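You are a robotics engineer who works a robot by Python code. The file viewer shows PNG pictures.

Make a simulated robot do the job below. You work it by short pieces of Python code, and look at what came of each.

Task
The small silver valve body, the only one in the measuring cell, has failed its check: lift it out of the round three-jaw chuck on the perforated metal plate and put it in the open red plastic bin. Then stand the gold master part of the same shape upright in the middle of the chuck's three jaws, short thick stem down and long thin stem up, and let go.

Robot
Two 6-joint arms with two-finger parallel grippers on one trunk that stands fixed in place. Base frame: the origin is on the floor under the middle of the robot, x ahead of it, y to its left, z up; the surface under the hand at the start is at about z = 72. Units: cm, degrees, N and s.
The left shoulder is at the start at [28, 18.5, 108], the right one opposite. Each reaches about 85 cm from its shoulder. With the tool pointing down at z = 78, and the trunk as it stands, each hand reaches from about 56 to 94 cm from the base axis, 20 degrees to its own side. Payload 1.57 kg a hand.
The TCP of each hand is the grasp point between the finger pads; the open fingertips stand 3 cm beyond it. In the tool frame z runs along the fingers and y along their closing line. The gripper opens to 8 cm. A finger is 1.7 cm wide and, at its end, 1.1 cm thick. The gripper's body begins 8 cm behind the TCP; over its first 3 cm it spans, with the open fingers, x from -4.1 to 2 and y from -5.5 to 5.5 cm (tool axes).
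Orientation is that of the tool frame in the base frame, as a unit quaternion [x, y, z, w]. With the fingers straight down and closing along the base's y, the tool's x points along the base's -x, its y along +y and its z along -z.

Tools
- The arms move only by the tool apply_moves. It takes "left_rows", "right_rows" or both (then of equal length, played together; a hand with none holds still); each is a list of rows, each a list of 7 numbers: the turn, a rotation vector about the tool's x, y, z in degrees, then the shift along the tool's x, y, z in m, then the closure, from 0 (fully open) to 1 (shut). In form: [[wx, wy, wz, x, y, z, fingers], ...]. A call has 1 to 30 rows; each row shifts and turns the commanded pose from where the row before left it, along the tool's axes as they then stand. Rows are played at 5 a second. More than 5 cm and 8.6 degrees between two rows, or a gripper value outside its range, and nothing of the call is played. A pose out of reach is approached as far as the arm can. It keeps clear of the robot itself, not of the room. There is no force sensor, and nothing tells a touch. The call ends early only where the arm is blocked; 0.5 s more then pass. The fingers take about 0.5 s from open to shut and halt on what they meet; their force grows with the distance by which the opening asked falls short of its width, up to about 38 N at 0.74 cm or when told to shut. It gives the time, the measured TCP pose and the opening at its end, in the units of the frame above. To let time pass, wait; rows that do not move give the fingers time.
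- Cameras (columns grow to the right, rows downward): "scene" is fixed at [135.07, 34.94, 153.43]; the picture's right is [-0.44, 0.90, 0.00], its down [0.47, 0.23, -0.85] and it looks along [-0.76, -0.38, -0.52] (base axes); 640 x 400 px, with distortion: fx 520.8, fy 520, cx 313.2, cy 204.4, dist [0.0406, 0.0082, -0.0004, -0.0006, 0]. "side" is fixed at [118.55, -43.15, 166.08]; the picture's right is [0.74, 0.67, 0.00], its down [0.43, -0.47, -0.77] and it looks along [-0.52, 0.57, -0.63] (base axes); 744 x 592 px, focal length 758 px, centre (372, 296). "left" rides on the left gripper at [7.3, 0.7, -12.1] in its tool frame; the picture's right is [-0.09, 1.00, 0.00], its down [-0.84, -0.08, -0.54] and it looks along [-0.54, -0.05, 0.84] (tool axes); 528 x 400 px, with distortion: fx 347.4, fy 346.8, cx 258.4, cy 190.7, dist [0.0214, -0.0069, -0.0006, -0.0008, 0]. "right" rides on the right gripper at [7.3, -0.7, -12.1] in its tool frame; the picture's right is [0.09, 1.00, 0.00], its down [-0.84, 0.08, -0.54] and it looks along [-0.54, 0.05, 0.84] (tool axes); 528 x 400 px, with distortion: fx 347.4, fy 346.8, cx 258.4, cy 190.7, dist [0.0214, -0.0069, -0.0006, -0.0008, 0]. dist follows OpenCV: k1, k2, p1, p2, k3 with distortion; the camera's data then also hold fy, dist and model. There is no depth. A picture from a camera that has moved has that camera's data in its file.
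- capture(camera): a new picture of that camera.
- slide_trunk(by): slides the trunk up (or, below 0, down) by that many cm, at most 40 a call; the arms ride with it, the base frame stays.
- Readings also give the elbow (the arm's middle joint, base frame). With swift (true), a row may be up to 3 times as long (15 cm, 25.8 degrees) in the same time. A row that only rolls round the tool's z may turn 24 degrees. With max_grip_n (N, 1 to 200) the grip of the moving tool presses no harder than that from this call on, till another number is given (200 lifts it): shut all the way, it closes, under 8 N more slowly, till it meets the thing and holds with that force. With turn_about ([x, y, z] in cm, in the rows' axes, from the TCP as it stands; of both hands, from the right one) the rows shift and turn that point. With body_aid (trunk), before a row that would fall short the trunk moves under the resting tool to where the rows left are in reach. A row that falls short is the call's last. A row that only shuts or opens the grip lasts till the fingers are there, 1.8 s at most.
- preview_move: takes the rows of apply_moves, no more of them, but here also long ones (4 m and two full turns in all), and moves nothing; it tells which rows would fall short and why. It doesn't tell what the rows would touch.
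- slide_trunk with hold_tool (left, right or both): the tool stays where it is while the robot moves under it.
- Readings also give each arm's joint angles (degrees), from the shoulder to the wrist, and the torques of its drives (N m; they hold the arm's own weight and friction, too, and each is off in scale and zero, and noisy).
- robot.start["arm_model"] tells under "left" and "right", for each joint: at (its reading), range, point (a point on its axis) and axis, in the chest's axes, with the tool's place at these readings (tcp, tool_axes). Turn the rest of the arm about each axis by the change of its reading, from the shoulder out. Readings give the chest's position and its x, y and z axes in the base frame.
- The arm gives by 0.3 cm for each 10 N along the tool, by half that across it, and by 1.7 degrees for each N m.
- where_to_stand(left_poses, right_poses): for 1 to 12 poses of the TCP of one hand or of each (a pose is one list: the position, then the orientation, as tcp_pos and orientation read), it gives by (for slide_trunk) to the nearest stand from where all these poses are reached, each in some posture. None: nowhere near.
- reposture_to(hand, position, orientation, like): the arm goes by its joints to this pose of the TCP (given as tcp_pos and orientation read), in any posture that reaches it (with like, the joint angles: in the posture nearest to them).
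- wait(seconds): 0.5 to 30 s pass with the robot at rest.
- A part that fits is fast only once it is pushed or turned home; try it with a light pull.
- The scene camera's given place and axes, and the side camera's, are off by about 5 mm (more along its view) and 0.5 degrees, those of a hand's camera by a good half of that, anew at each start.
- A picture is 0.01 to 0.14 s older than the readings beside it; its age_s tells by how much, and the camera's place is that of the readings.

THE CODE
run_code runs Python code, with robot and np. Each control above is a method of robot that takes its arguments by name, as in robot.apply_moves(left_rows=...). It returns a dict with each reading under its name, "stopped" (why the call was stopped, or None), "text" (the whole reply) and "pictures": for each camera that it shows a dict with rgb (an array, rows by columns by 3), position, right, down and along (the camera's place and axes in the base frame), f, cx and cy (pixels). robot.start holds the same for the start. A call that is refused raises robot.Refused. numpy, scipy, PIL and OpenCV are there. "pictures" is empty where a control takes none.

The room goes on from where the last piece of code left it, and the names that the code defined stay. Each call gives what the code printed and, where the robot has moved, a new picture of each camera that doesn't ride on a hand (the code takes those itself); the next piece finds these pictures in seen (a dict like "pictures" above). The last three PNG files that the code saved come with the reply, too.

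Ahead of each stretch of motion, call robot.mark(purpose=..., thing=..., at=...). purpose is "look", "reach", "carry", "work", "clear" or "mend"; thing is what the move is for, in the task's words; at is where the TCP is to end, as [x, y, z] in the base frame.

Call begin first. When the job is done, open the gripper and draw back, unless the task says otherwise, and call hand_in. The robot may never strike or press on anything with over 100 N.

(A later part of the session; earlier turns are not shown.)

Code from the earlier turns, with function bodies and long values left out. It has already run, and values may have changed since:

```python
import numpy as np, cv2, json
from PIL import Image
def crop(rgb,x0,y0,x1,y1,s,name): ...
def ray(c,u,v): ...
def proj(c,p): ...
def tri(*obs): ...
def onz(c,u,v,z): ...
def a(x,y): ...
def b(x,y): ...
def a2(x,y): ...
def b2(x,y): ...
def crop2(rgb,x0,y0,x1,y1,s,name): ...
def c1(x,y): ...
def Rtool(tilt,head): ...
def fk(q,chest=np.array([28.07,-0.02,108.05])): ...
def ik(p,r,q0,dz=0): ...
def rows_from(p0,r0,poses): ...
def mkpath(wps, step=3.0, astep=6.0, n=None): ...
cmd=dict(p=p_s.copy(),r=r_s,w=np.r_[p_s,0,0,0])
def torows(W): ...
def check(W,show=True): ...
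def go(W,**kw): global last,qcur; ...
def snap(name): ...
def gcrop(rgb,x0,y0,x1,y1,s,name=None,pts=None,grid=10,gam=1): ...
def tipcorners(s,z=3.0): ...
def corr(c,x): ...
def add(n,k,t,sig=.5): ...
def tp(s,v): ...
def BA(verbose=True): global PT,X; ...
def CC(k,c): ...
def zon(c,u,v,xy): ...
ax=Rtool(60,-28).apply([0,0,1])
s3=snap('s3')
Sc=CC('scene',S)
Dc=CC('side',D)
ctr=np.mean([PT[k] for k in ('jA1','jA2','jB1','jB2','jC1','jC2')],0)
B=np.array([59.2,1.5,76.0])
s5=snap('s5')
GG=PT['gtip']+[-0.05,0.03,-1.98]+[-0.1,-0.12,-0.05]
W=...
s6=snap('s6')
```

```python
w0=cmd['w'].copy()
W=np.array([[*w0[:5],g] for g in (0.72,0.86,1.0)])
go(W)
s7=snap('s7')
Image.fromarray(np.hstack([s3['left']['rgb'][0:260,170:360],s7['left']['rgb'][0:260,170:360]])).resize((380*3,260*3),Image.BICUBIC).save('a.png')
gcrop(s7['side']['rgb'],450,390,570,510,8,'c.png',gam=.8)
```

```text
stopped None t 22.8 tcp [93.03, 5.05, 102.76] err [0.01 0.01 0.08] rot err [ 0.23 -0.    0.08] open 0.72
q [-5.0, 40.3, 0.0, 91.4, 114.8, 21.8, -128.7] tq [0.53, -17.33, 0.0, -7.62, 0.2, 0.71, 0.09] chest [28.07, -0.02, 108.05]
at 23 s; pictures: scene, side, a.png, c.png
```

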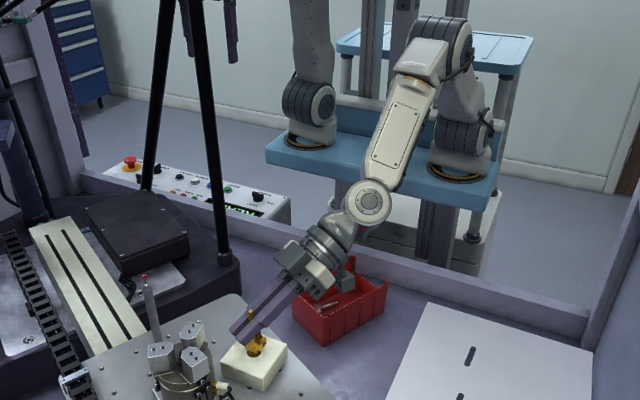

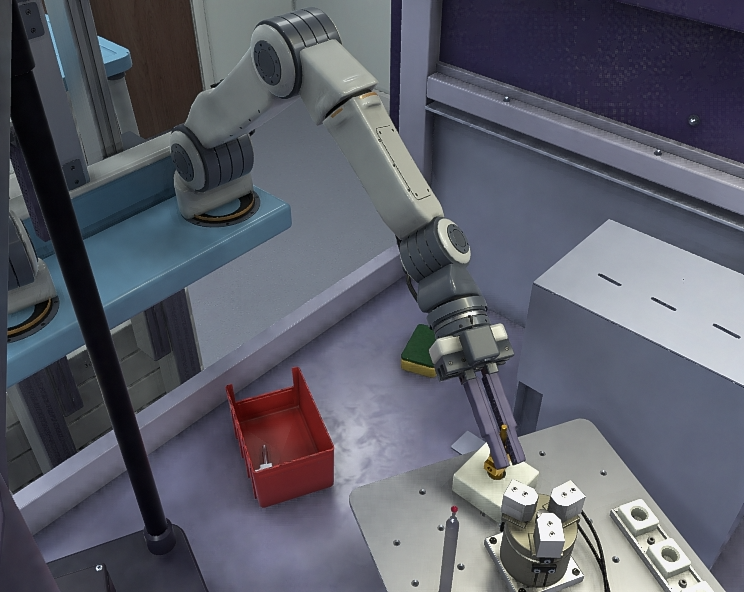

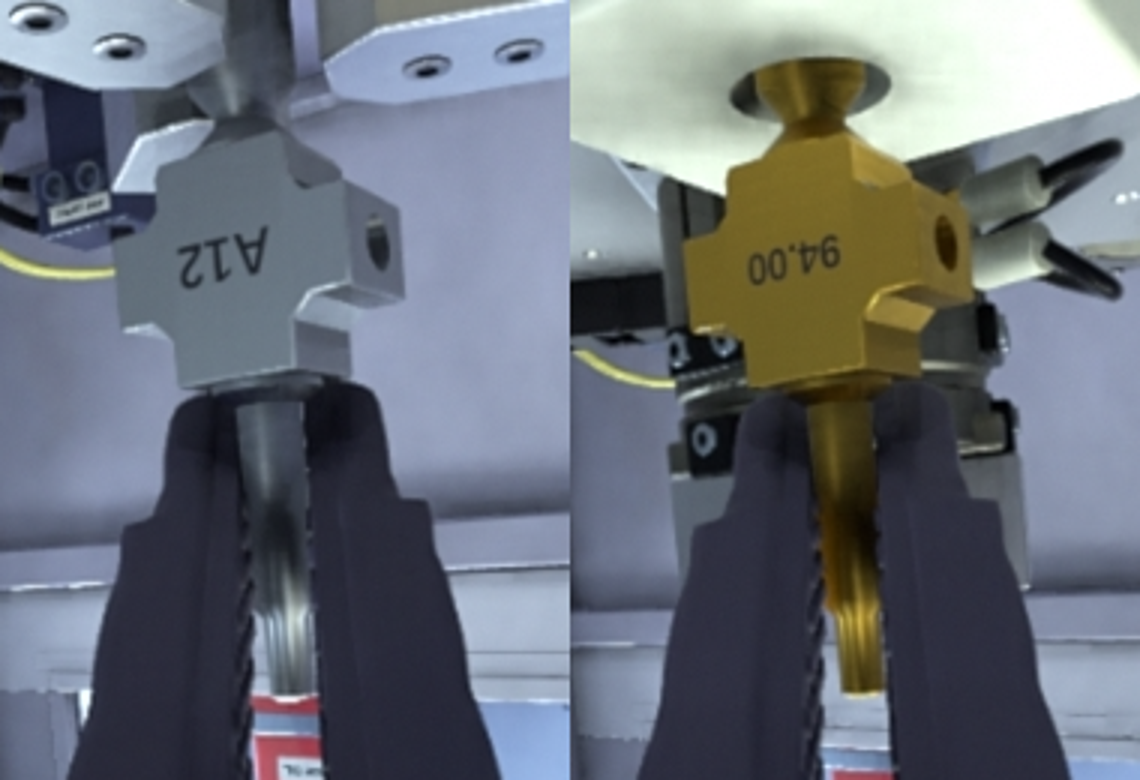

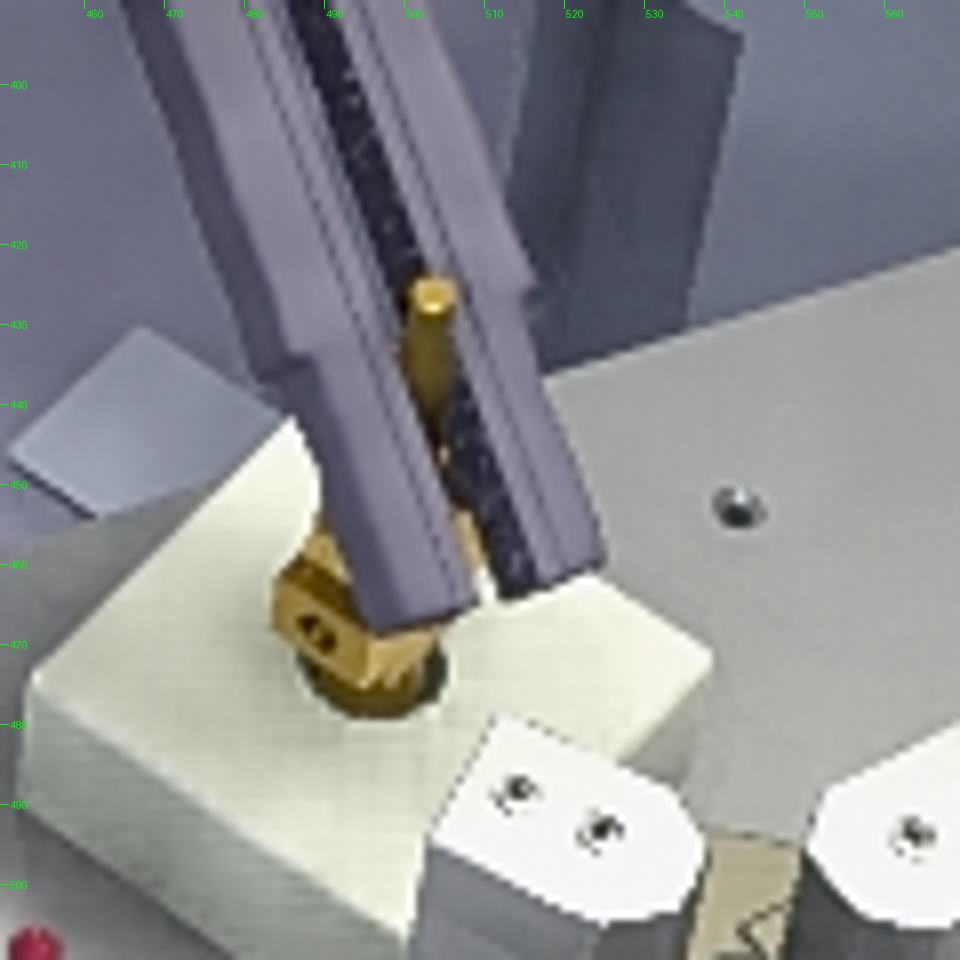

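```python
w0=cmd['w'].copy();o=[60,-28,1]
W=mkpath([w0,[w0[0],w0[1],107.5,*o],[94.1,4.4,112.6,*o],[97.3,2.45,114.2,*o],[100.6,0.42,113.9,*o],[101.32,0.0,112.55,*o]],step=1.5)
check(W)
robot.mark(purpose='carry',thing='gold master part',at=[101.47,0.11,109.9])
go(W)
s8=snap('s8')
Image.fromarray(np.hstack([s7['left']['rgb'][0:260,170:360],s8['left']['rgb'][0:260,170:360]])).resize((380*3,260*3),Image.BICUBIC).save('a.png')
ax_pts=[[*ctr[:2],z] for z in (104.25,105.1,114.55)]
gcrop(s8['scene']['rgb'],135,265,225,375,10,'b.png',proj(Sc,ax_pts),gam=.8)
gcrop(s8['side']['rgb'],505,415,605,540,9,'c.png',proj(Dc,ax_pts),gam=.8)
```

```text
[ 93.    5.  102.9  60.  -28.    1. ] [  -5.   40.    0.   92.  115.   22. -129.] 0.0
[ 93.    5.  103.4  60.  -28.    1. ] [  -5.   40.    0.   92.  114.   22. -127.] 0.0
[ 93.    5.  104.4  60.  -28.    1. ] [  -5.   39.    0.   91.  110.   21. -124.] 0.0
[ 93.    5.  105.7  60.  -28.    1. ] [  -5.   37.    0.   90.  106.   20. -119.] 0.0
[ 93.   5. 107.  60. -28.   1.] [  -5.   36.   -0.   90.  100.   20. -113.] 0.0
[ 93.1   5.  108.4  60.  -28.    1. ] [  -5.   35.    0.   89.   95.   20. -107.] 0.0
[ 93.3   4.9 109.9  60.  -28.    1. ] [ -5.  34.   0.  87.  87.  20. -99.] 0.0
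[ 93.6   4.7 111.4  60.  -28.    1. ] [ -5.  34.  -0.  85.  80.  20. -91.] 0.0
[ 94.    4.5 112.4  60.  -28.    1. ] [ -6.  34.  -0.  82.  74.  20. -84.] 0.0
[ 94.7   4.  113.2  60.  -28.    1. ] [ -6.  35.  -0.  79.  68.  20. -78.] 0.0
[ 95.8   3.3 113.9  60.  -28.    1. ] [ -7.  37.   0.  74.  61.  21. -70.] 0.0
[ 97.1   2.6 114.2  60.  -28.    1. ] [ -7.  39.   0.  69.  54.  22. -63.] 0.0
[ 98.3   1.8 114.2  60.  -28.    1. ] [ -8.  42.   0.  64.  49.  23. -57.] 0.0
[ 99.6   1.1 114.1  60.  -28.    1. ] [ -9.  45.  -0.  59.  44.  24. -52.] 0.0
[100.5   0.5 113.9  60.  -28.    1. ] [ -9.  48.   0.  54.  41.  25. -48.] 0.0
[101.    0.2 113.4  60.  -28.    1. ] [ -9.  49.  -0.  52.  40.  26. -47.] 0.0
[101.3   0.  112.8  60.  -28.    1. ] [ -9.  50.   0.  51.  40.  25. -47.] 0.0
[101.3   0.  112.6  60.  -28.    1. ] [ -9.  50.  -0.  51.  41.  25. -47.] 0.0
18 max step 1.5230322250826391 0.0
every row is in reach
stopped None t 26.9 tcp [101.24, 0.13, 112.45] err [-0.08  0.13 -0.1 ] rot err [ 0.23 -0.    0.08] open 0.72
q [-9.4, 50.5, 0.0, 51.1, 40.2, 25.2, -47.2] tq [0.45, -21.36, -0.03, -9.16, 0.42, -1.11, 0.02] chest [28.07, -0.02, 108.05]
at 27 s; pictures: scene, side, a.png, b.png, c.png
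```

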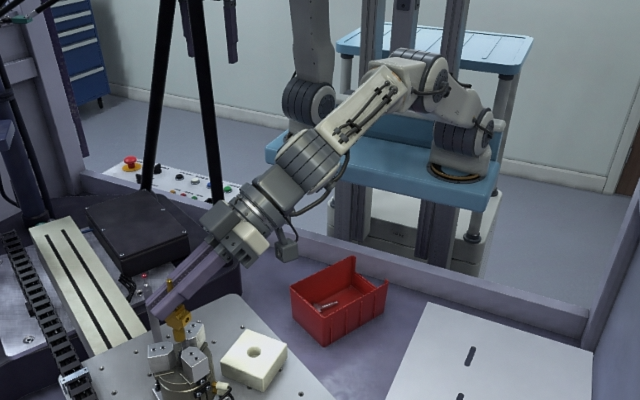

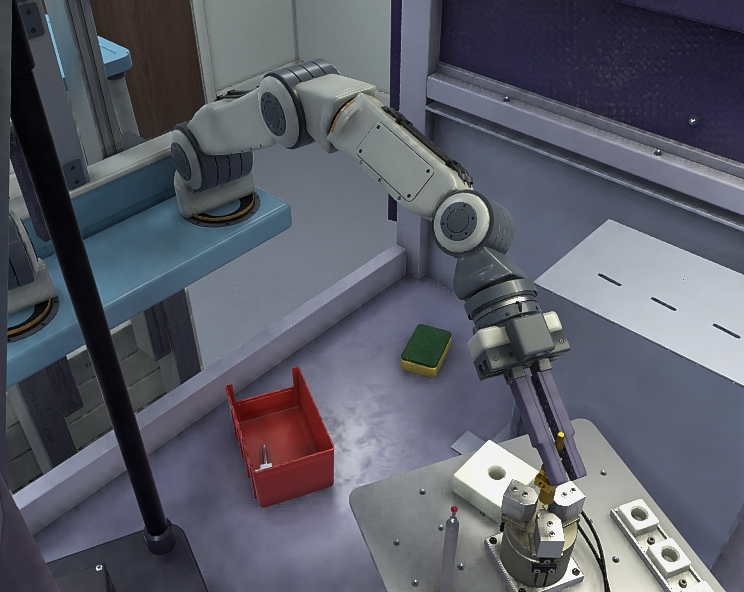

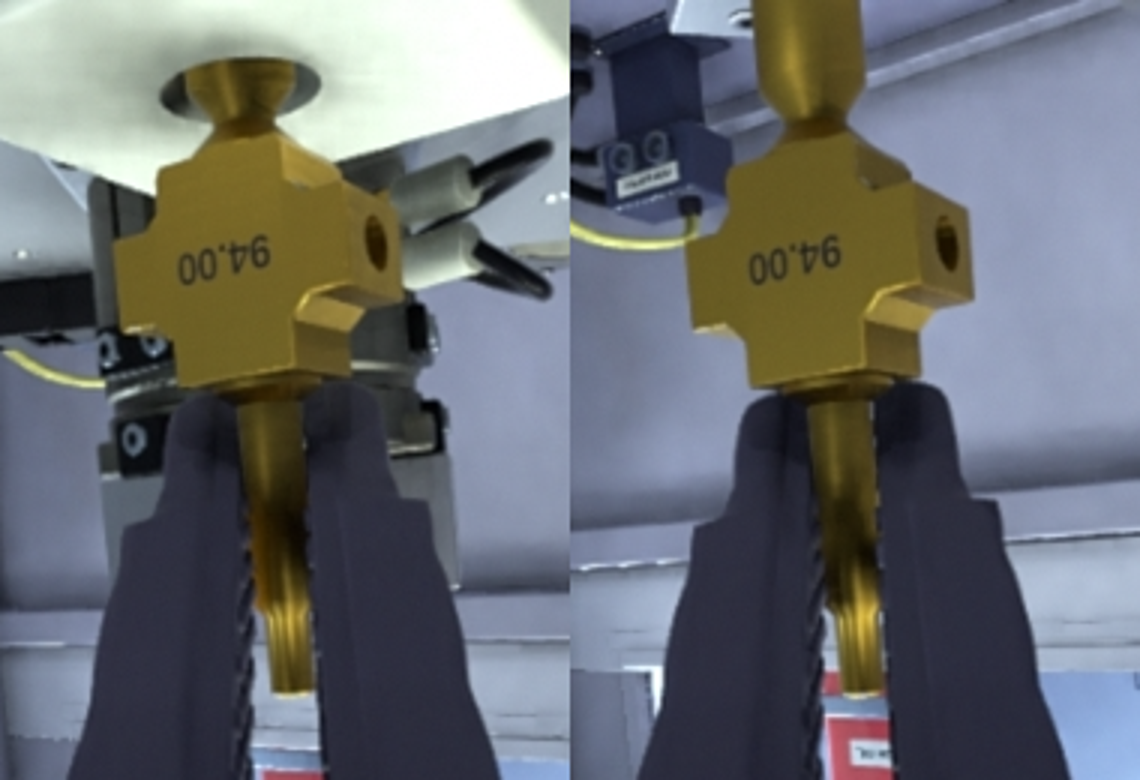

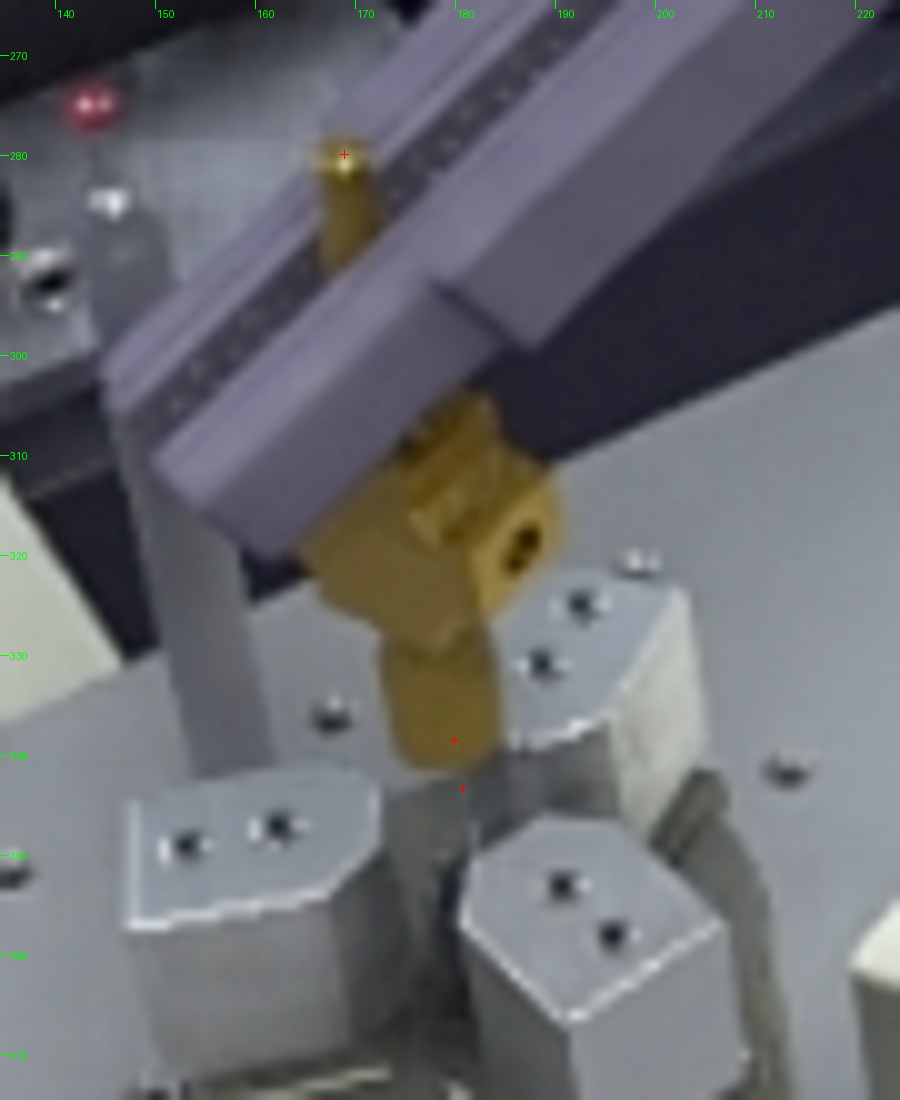

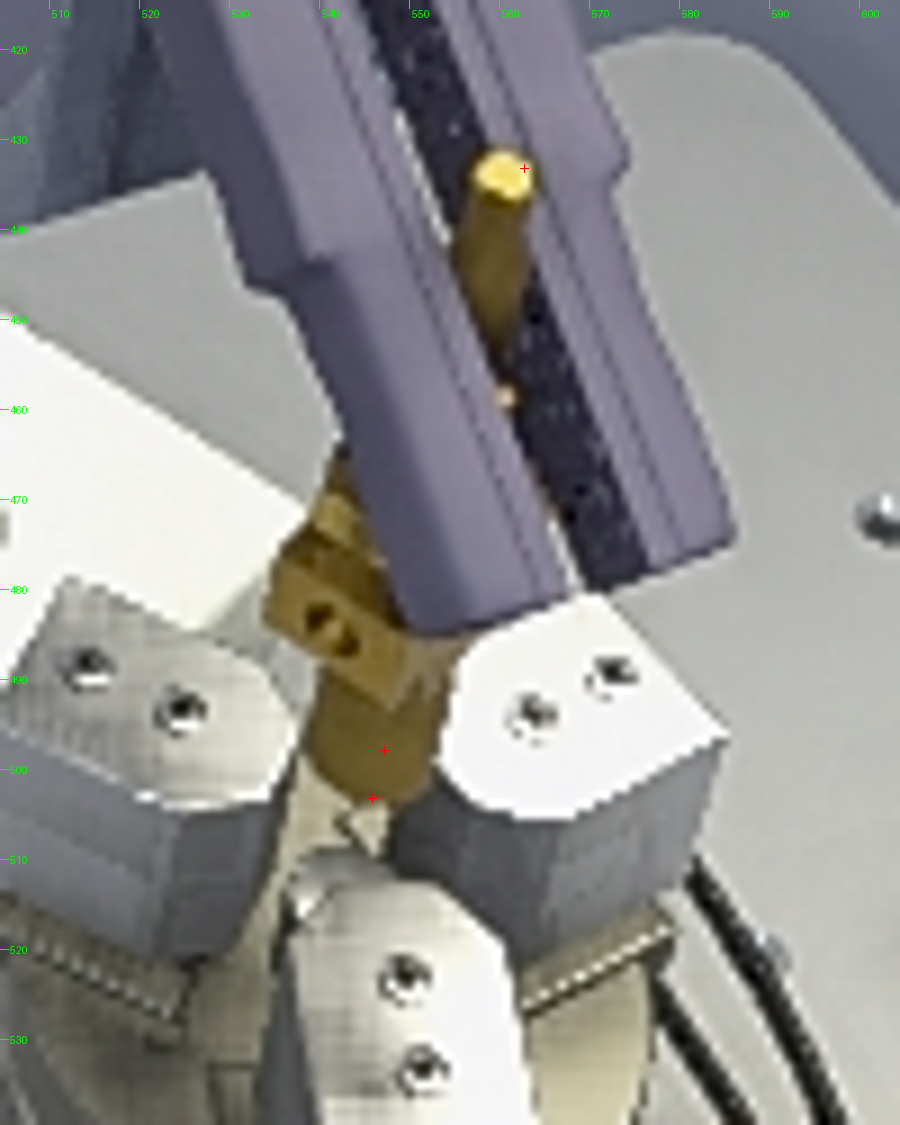

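```python
tip8=tri((Sc,168.9,280.5),(Dc,560.4,434.0));bot8=tri((Sc,178.9,337.7),(Dc,545.7,497.6));print(tip8,bot8,s8['tcp'],ctr)
def circ(c,z,r=.73): 
    t=np.linspace(0,2*np.pi,16,endpoint=False);return np.c_[c[0]+r*np.cos(t),c[1]+r*np.sin(t),np.full(16,z)]
gcrop(s8['scene']['rgb'],160,315,200,360,20,'b.png',proj(Sc,circ(bot8[0],bot8[0][2])),gam=.8,grid=5)
gcrop(s8['side']['rgb'],525,478,570,523,20,'c.png',proj(Dc,circ(bot8[0],bot8[0][2])),gam=.8,grid=5)
print(fk(last['left_joint angles'])[0])
```

```text
(array([101.45,   0.08, 114.38]), [0.04, 0.04]) (array([101.51,   0.02, 105.18]), [0.04, 0.04]) [101.24   0.13 112.45] [101.57   0.17 104.25]
[101.38   0.08 112.59]
at 27 s; pictures: b.png, c.png
```

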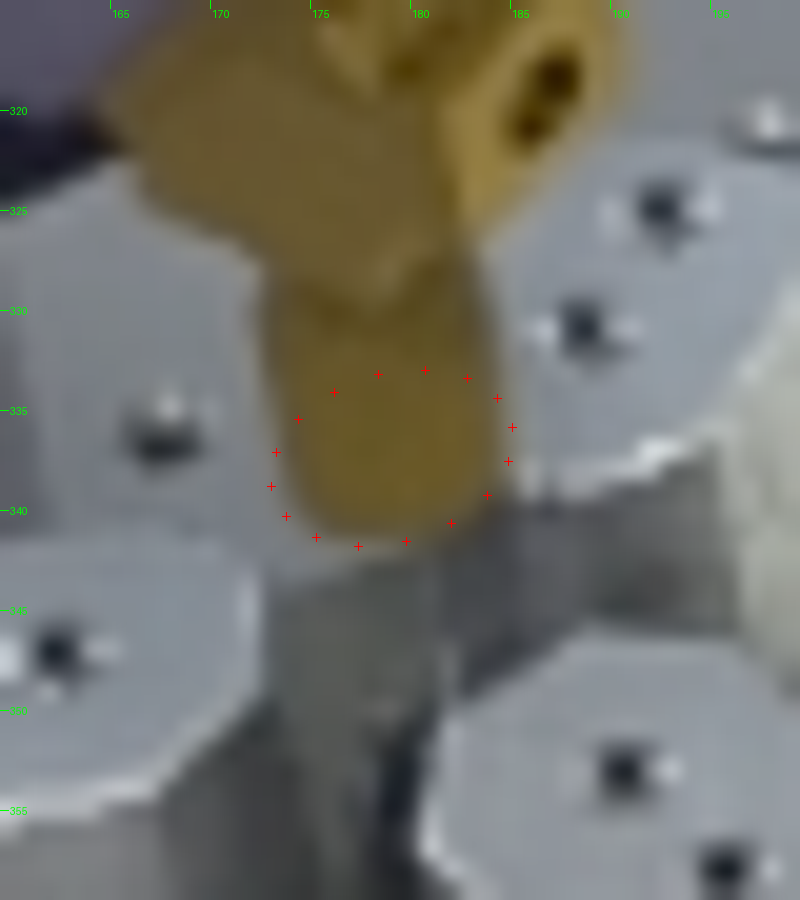

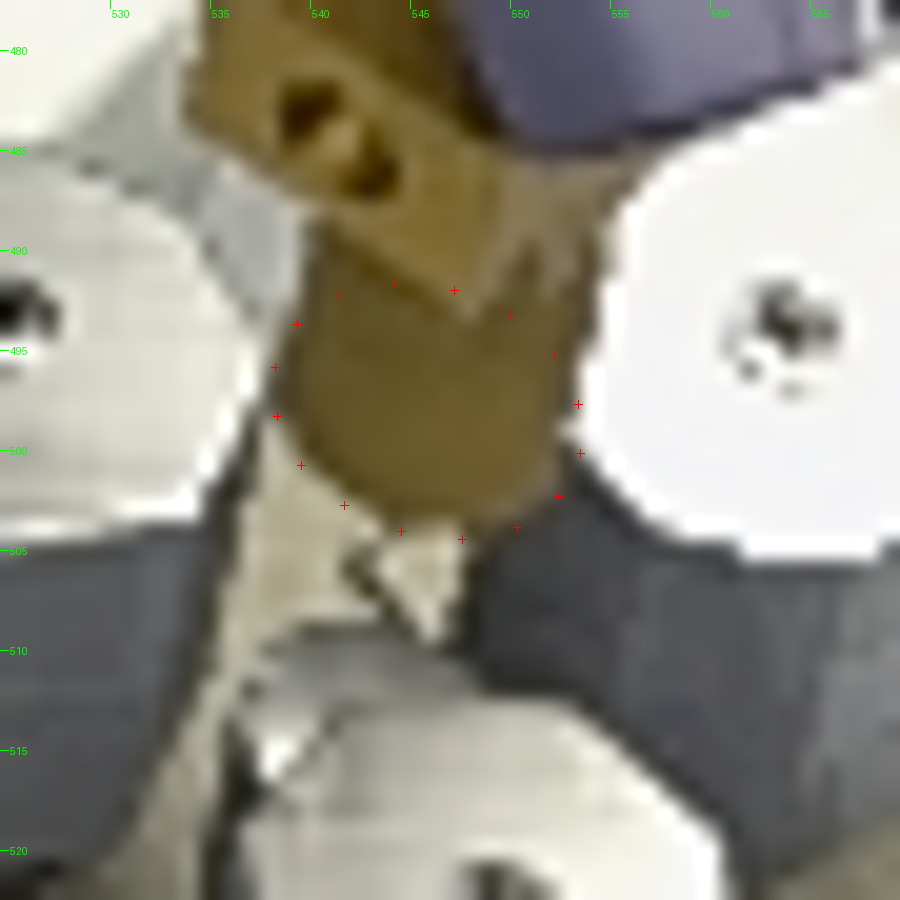

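```python
w0=cmd['w'].copy()
W=np.array([w0+[dx,dy,-dz,0,0,0] for dx,dy,dz in [(.05,.08,.15),(.08,.12,.5),(.08,.12,1.0),(.08,.12,1.5),(.08,.12,1.9),(.08,.12,2.15),(.08,.12,2.25)]])
robot.mark(purpose='carry',thing='gold master part',at=[101.45,0.15,109.95])
go(W)
s9=snap('s9')
Image.fromarray(np.hstack([s3['left']['rgb'][0:260,150:380],s9['left']['rgb'][0:260,150:380]])).resize((460*3,260*3),Image.BICUBIC).save('a.png')
ax_pts=[[*ctr[:2],z] for z in (104.25,111.9)]
gcrop(s9['scene']['rgb'],135,275,225,375,10,'b.png',proj(Sc,ax_pts),gam=.8)
gcrop(s9['side']['rgb'],505,430,605,540,9,'c.png',proj(Dc,ax_pts),gam=.8)
print(fk(last['left_joint angles'])[0])
```

```text
stopped None t 28.5 tcp [101.52, 0.16, 110.17] err [ 0.12  0.04 -0.13] rot err [ 0.23 -0.06 -0.2 ] open 0.72
q [-9.3, 51.5, 0.0, 53.5, 45.3, 22.9, -52.9] tq [0.38, -20.36, -0.2, -9.76, 0.21, -0.75, 0.08] chest [28.07, -0.02, 108.05]
[101.48   0.15 110.32]
at 29 s; pictures: scene, side, a.png, b.png, c.png
```

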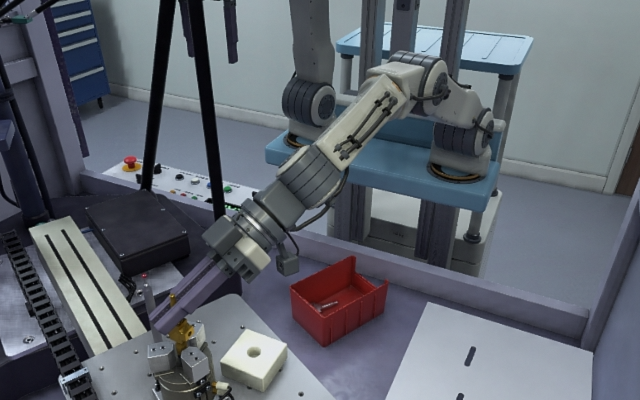

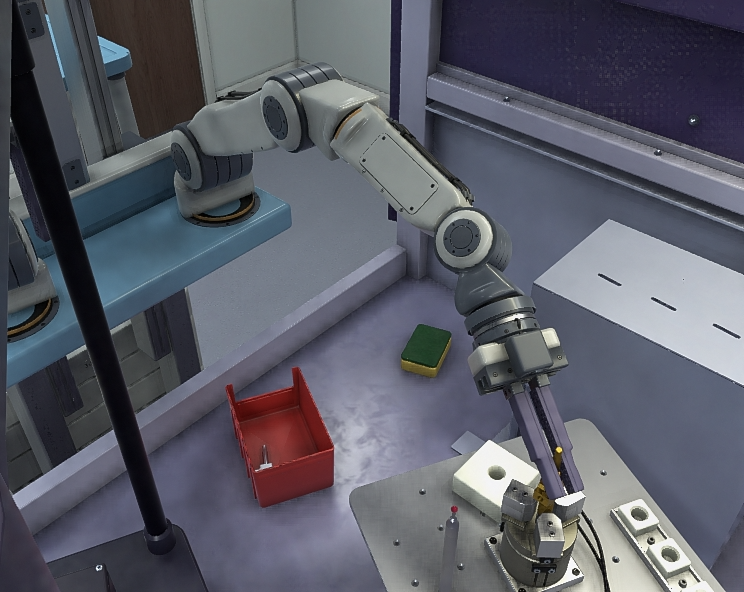

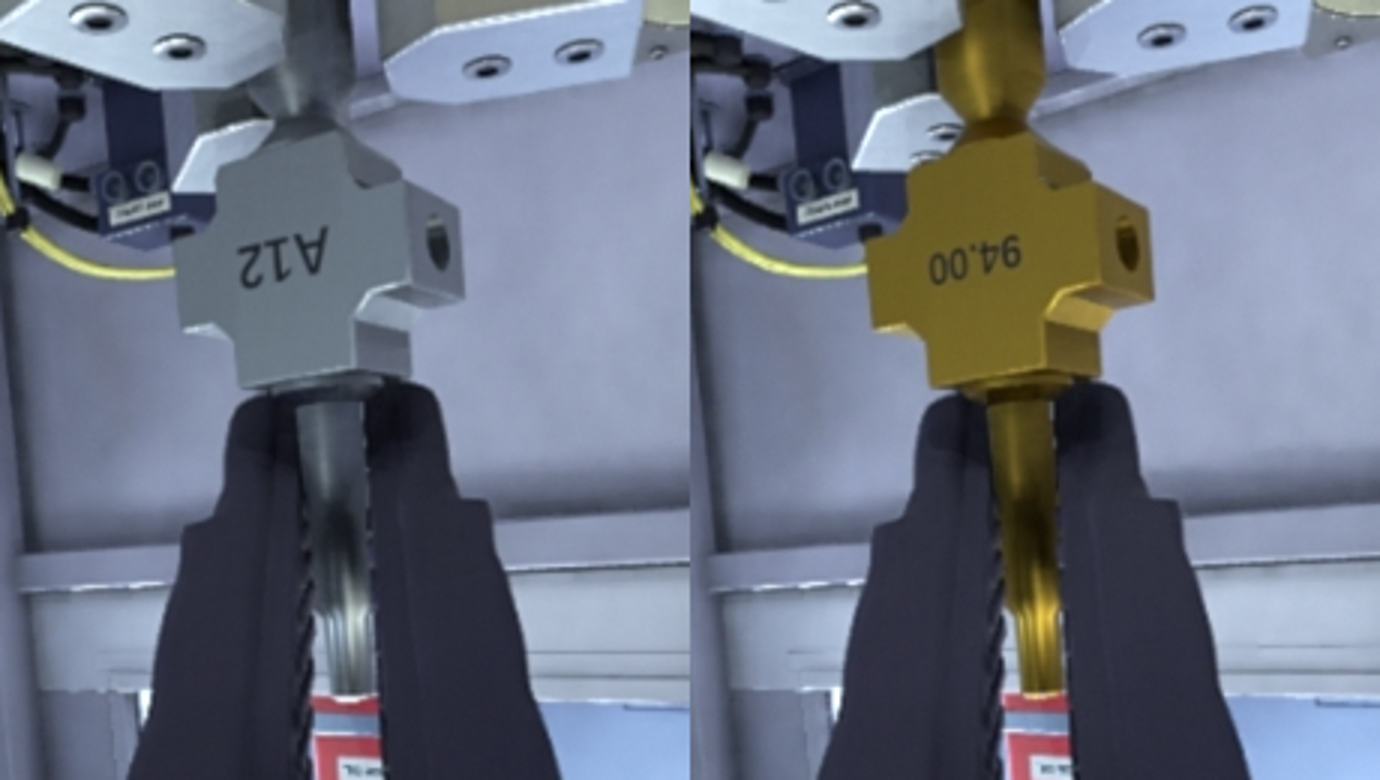

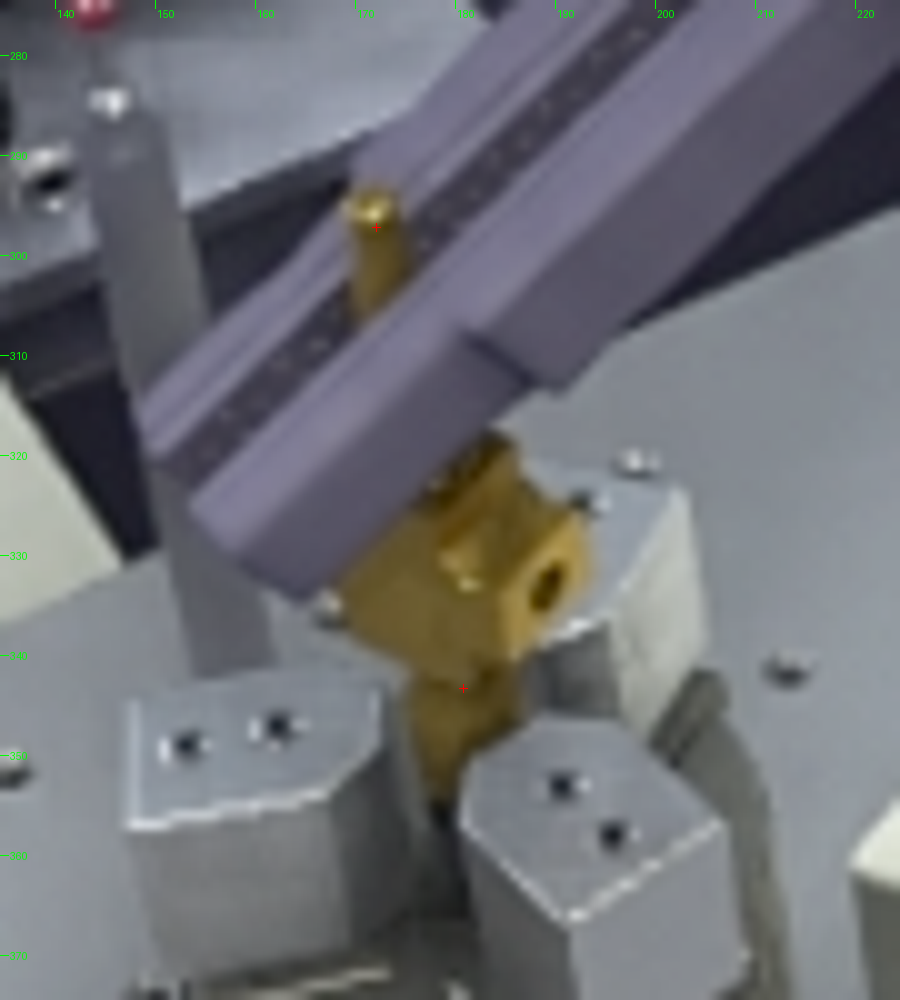

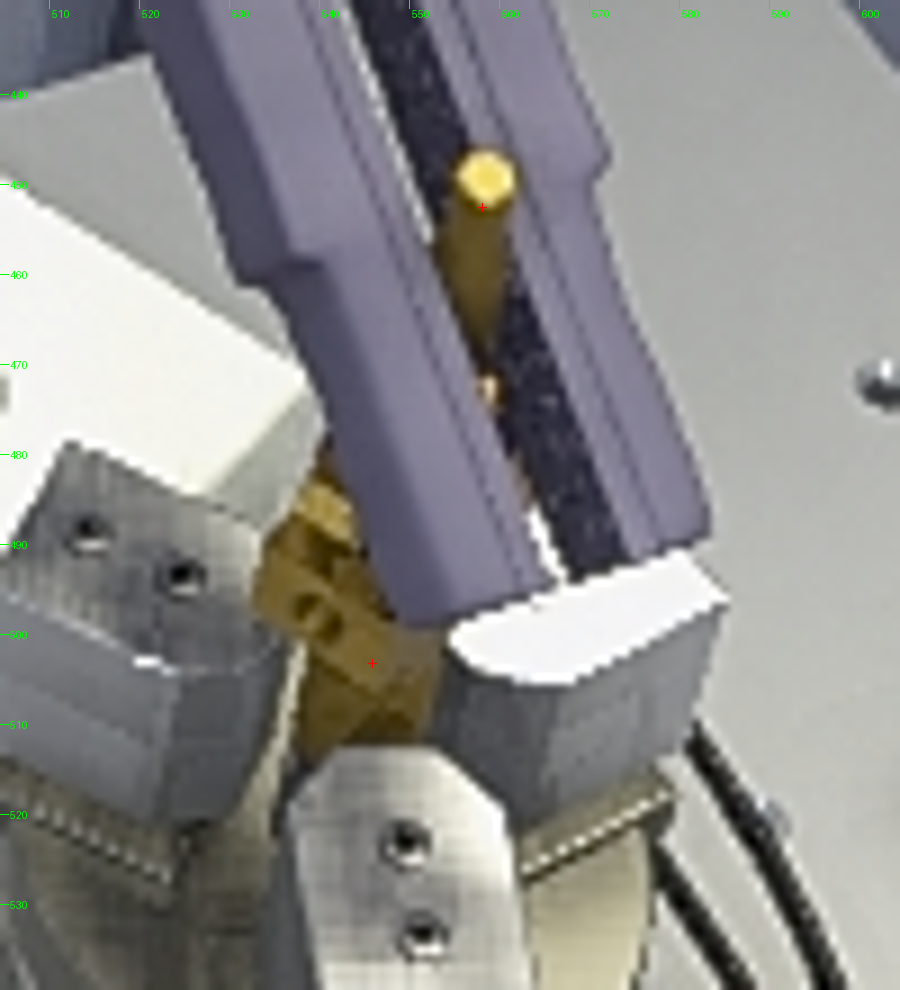

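```python
tip9=tri((Sc,171.8,295.2),(Dc,558.4,449.2));print(tip9,PT['stip'])
dz=tip9[0][2]-111.88+0.04;print(dz)
w0=cmd['w'].copy()
W=np.array([w0+[0,0,-dz*f,0,0,0] for f in (.4,.8,1)])
go(W)
s10=snap('s10')
Image.fromarray(np.hstack([s3['left']['rgb'][0:260,150:380],s10['left']['rgb'][0:260,150:380]])).resize((460*3,260*3),Image.BICUBIC).save('a.png')
gcrop(s10['scene']['rgb'],135,275,225,375,10,'b.png',proj(Sc,ax_pts),gam=.8)
gcrop(s10['side']['rgb'],505,430,605,540,9,'c.png',proj(Dc,ax_pts),gam=.8)
print(fk(last['left_joint angles'])[0])
```

```text
(array([101.55,   0.2 , 112.26]), [0.04, 0.04]) [101.57   0.16 111.93]
0.42000000000000964
stopped None t 29.5 tcp [101.41, 0.19, 109.88] err [0.01 0.07 0.  ] rot err [ 0.27 -0.07 -0.04] open 0.72
q [-9.3, 51.7, 0.0, 53.7, 46.2, 22.6, -53.8] tq [0.62, -20.27, -0.15, -9.19, 0.24, -0.79, 0.06] chest [28.07, -0.02, 108.05]
[101.52   0.13 110.04]
at 30 s; pictures: scene, side, a.png, b.png, c.png
```

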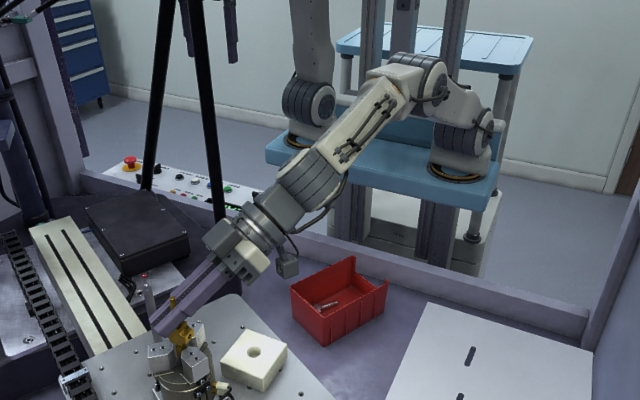

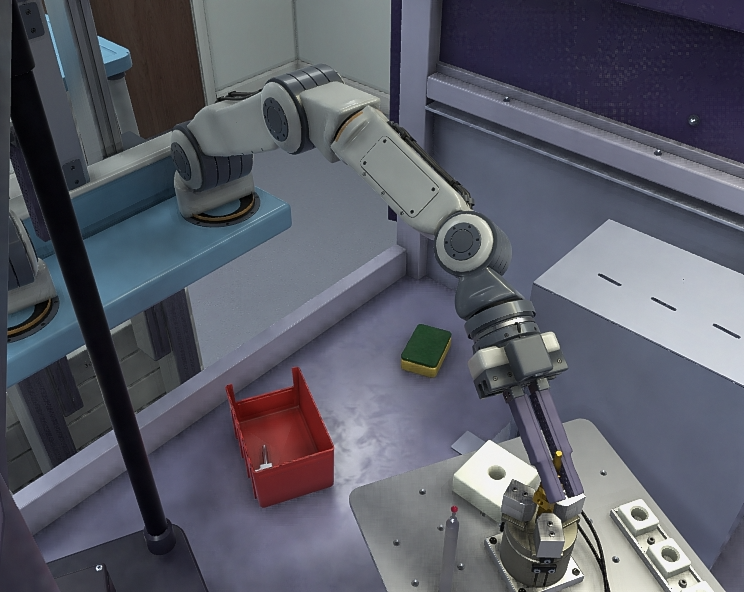

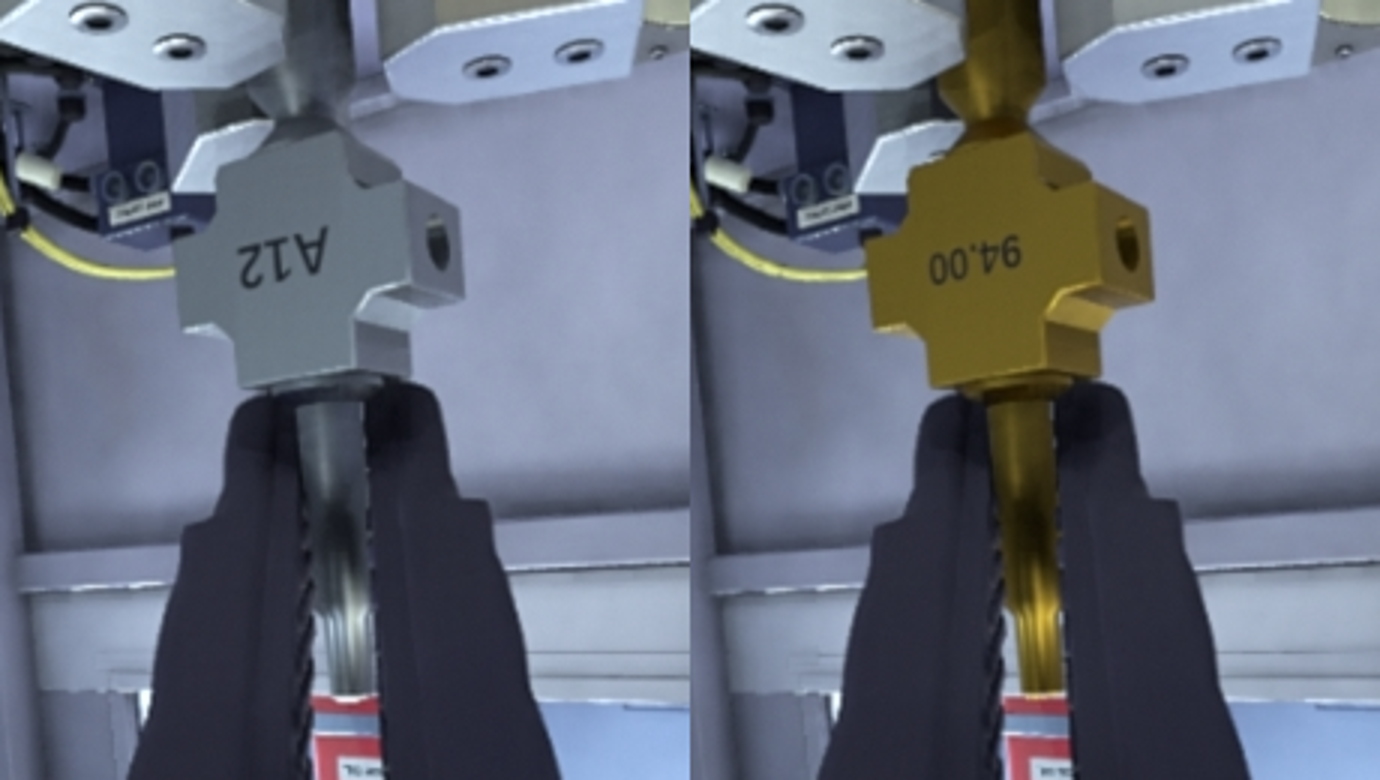

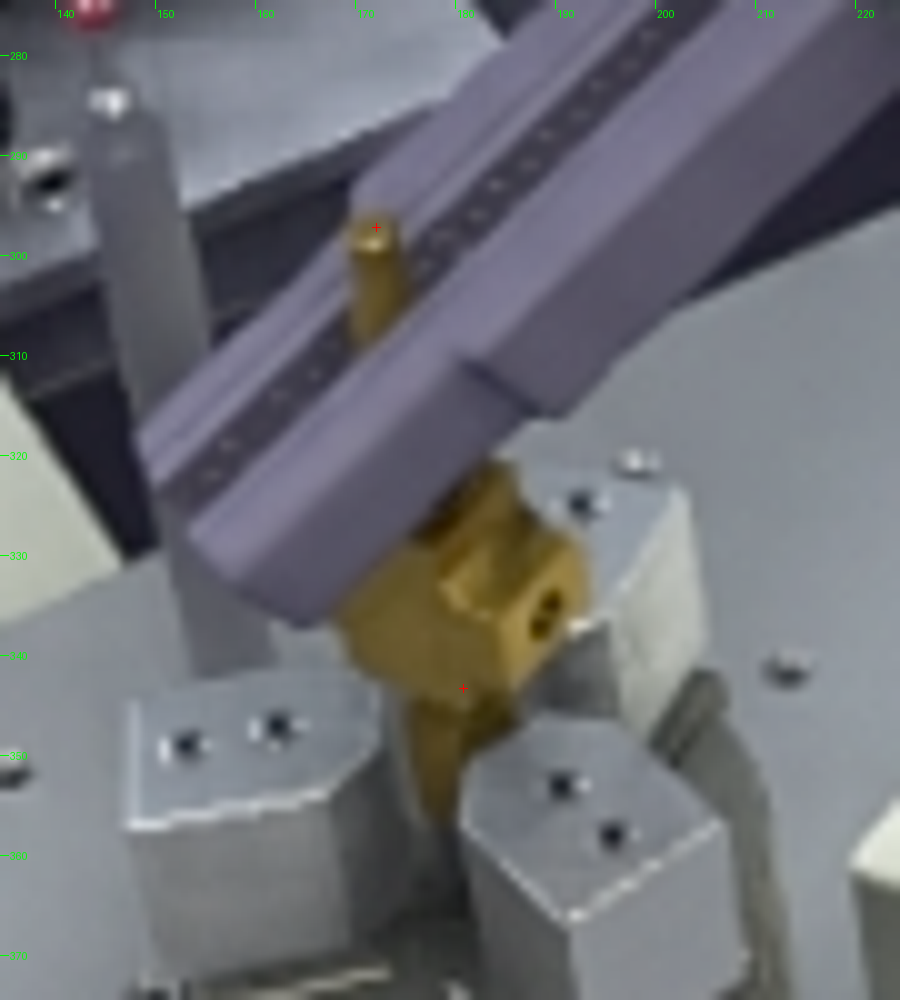

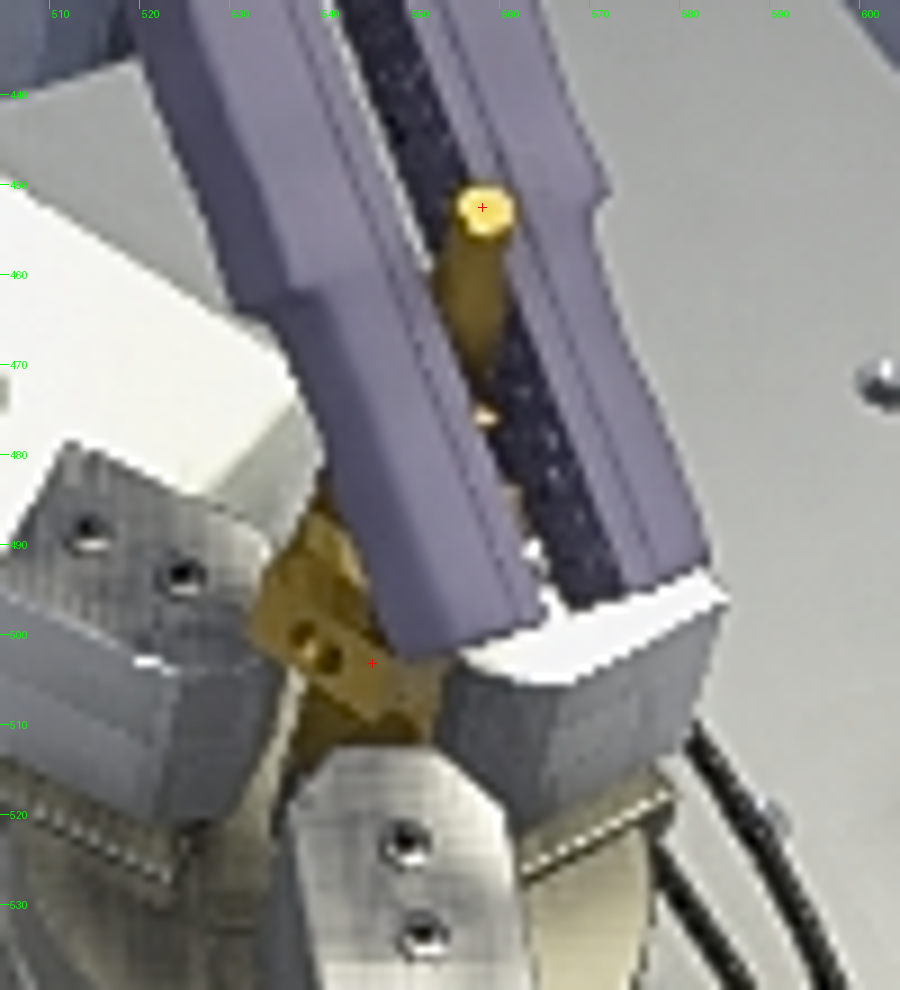

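```python
w0=cmd['w'].copy()
robot.mark(purpose='clear',thing='gold master part',at=[86,8.5,120])
W=np.array([[*w0[:5],g] for g in (0.91,0.86,0.75,0.5)])
go(W)
s11=snap('s11')
Image.fromarray(np.hstack([s10['left']['rgb'][0:260,150:380],s11['left']['rgb'][0:260,150:380]])).resize((460*3,260*3),Image.BICUBIC).save('a.png')
gcrop(s11['scene']['rgb'],135,275,225,375,10,'b.png',proj(Sc,ax_pts),gam=.8)
gcrop(s11['side']['rgb'],505,430,605,540,9,'c.png',proj(Dc,ax_pts),gam=.8)
```

```text
stopped None t 31.3 tcp [101.45, 0.1, 109.81] err [ 0.05 -0.02 -0.07] rot err [ 0.21  0.11 -0.09] open 4.02
q [-9.3, 51.9, 0.0, 53.6, 46.1, 22.6, -53.7] tq [0.46, -20.08, -0.07, -9.25, 0.29, -0.76, 0.06] chest [28.07, -0.02, 108.05]
at 31 s; pictures: scene, side, a.png, b.png, c.png
```

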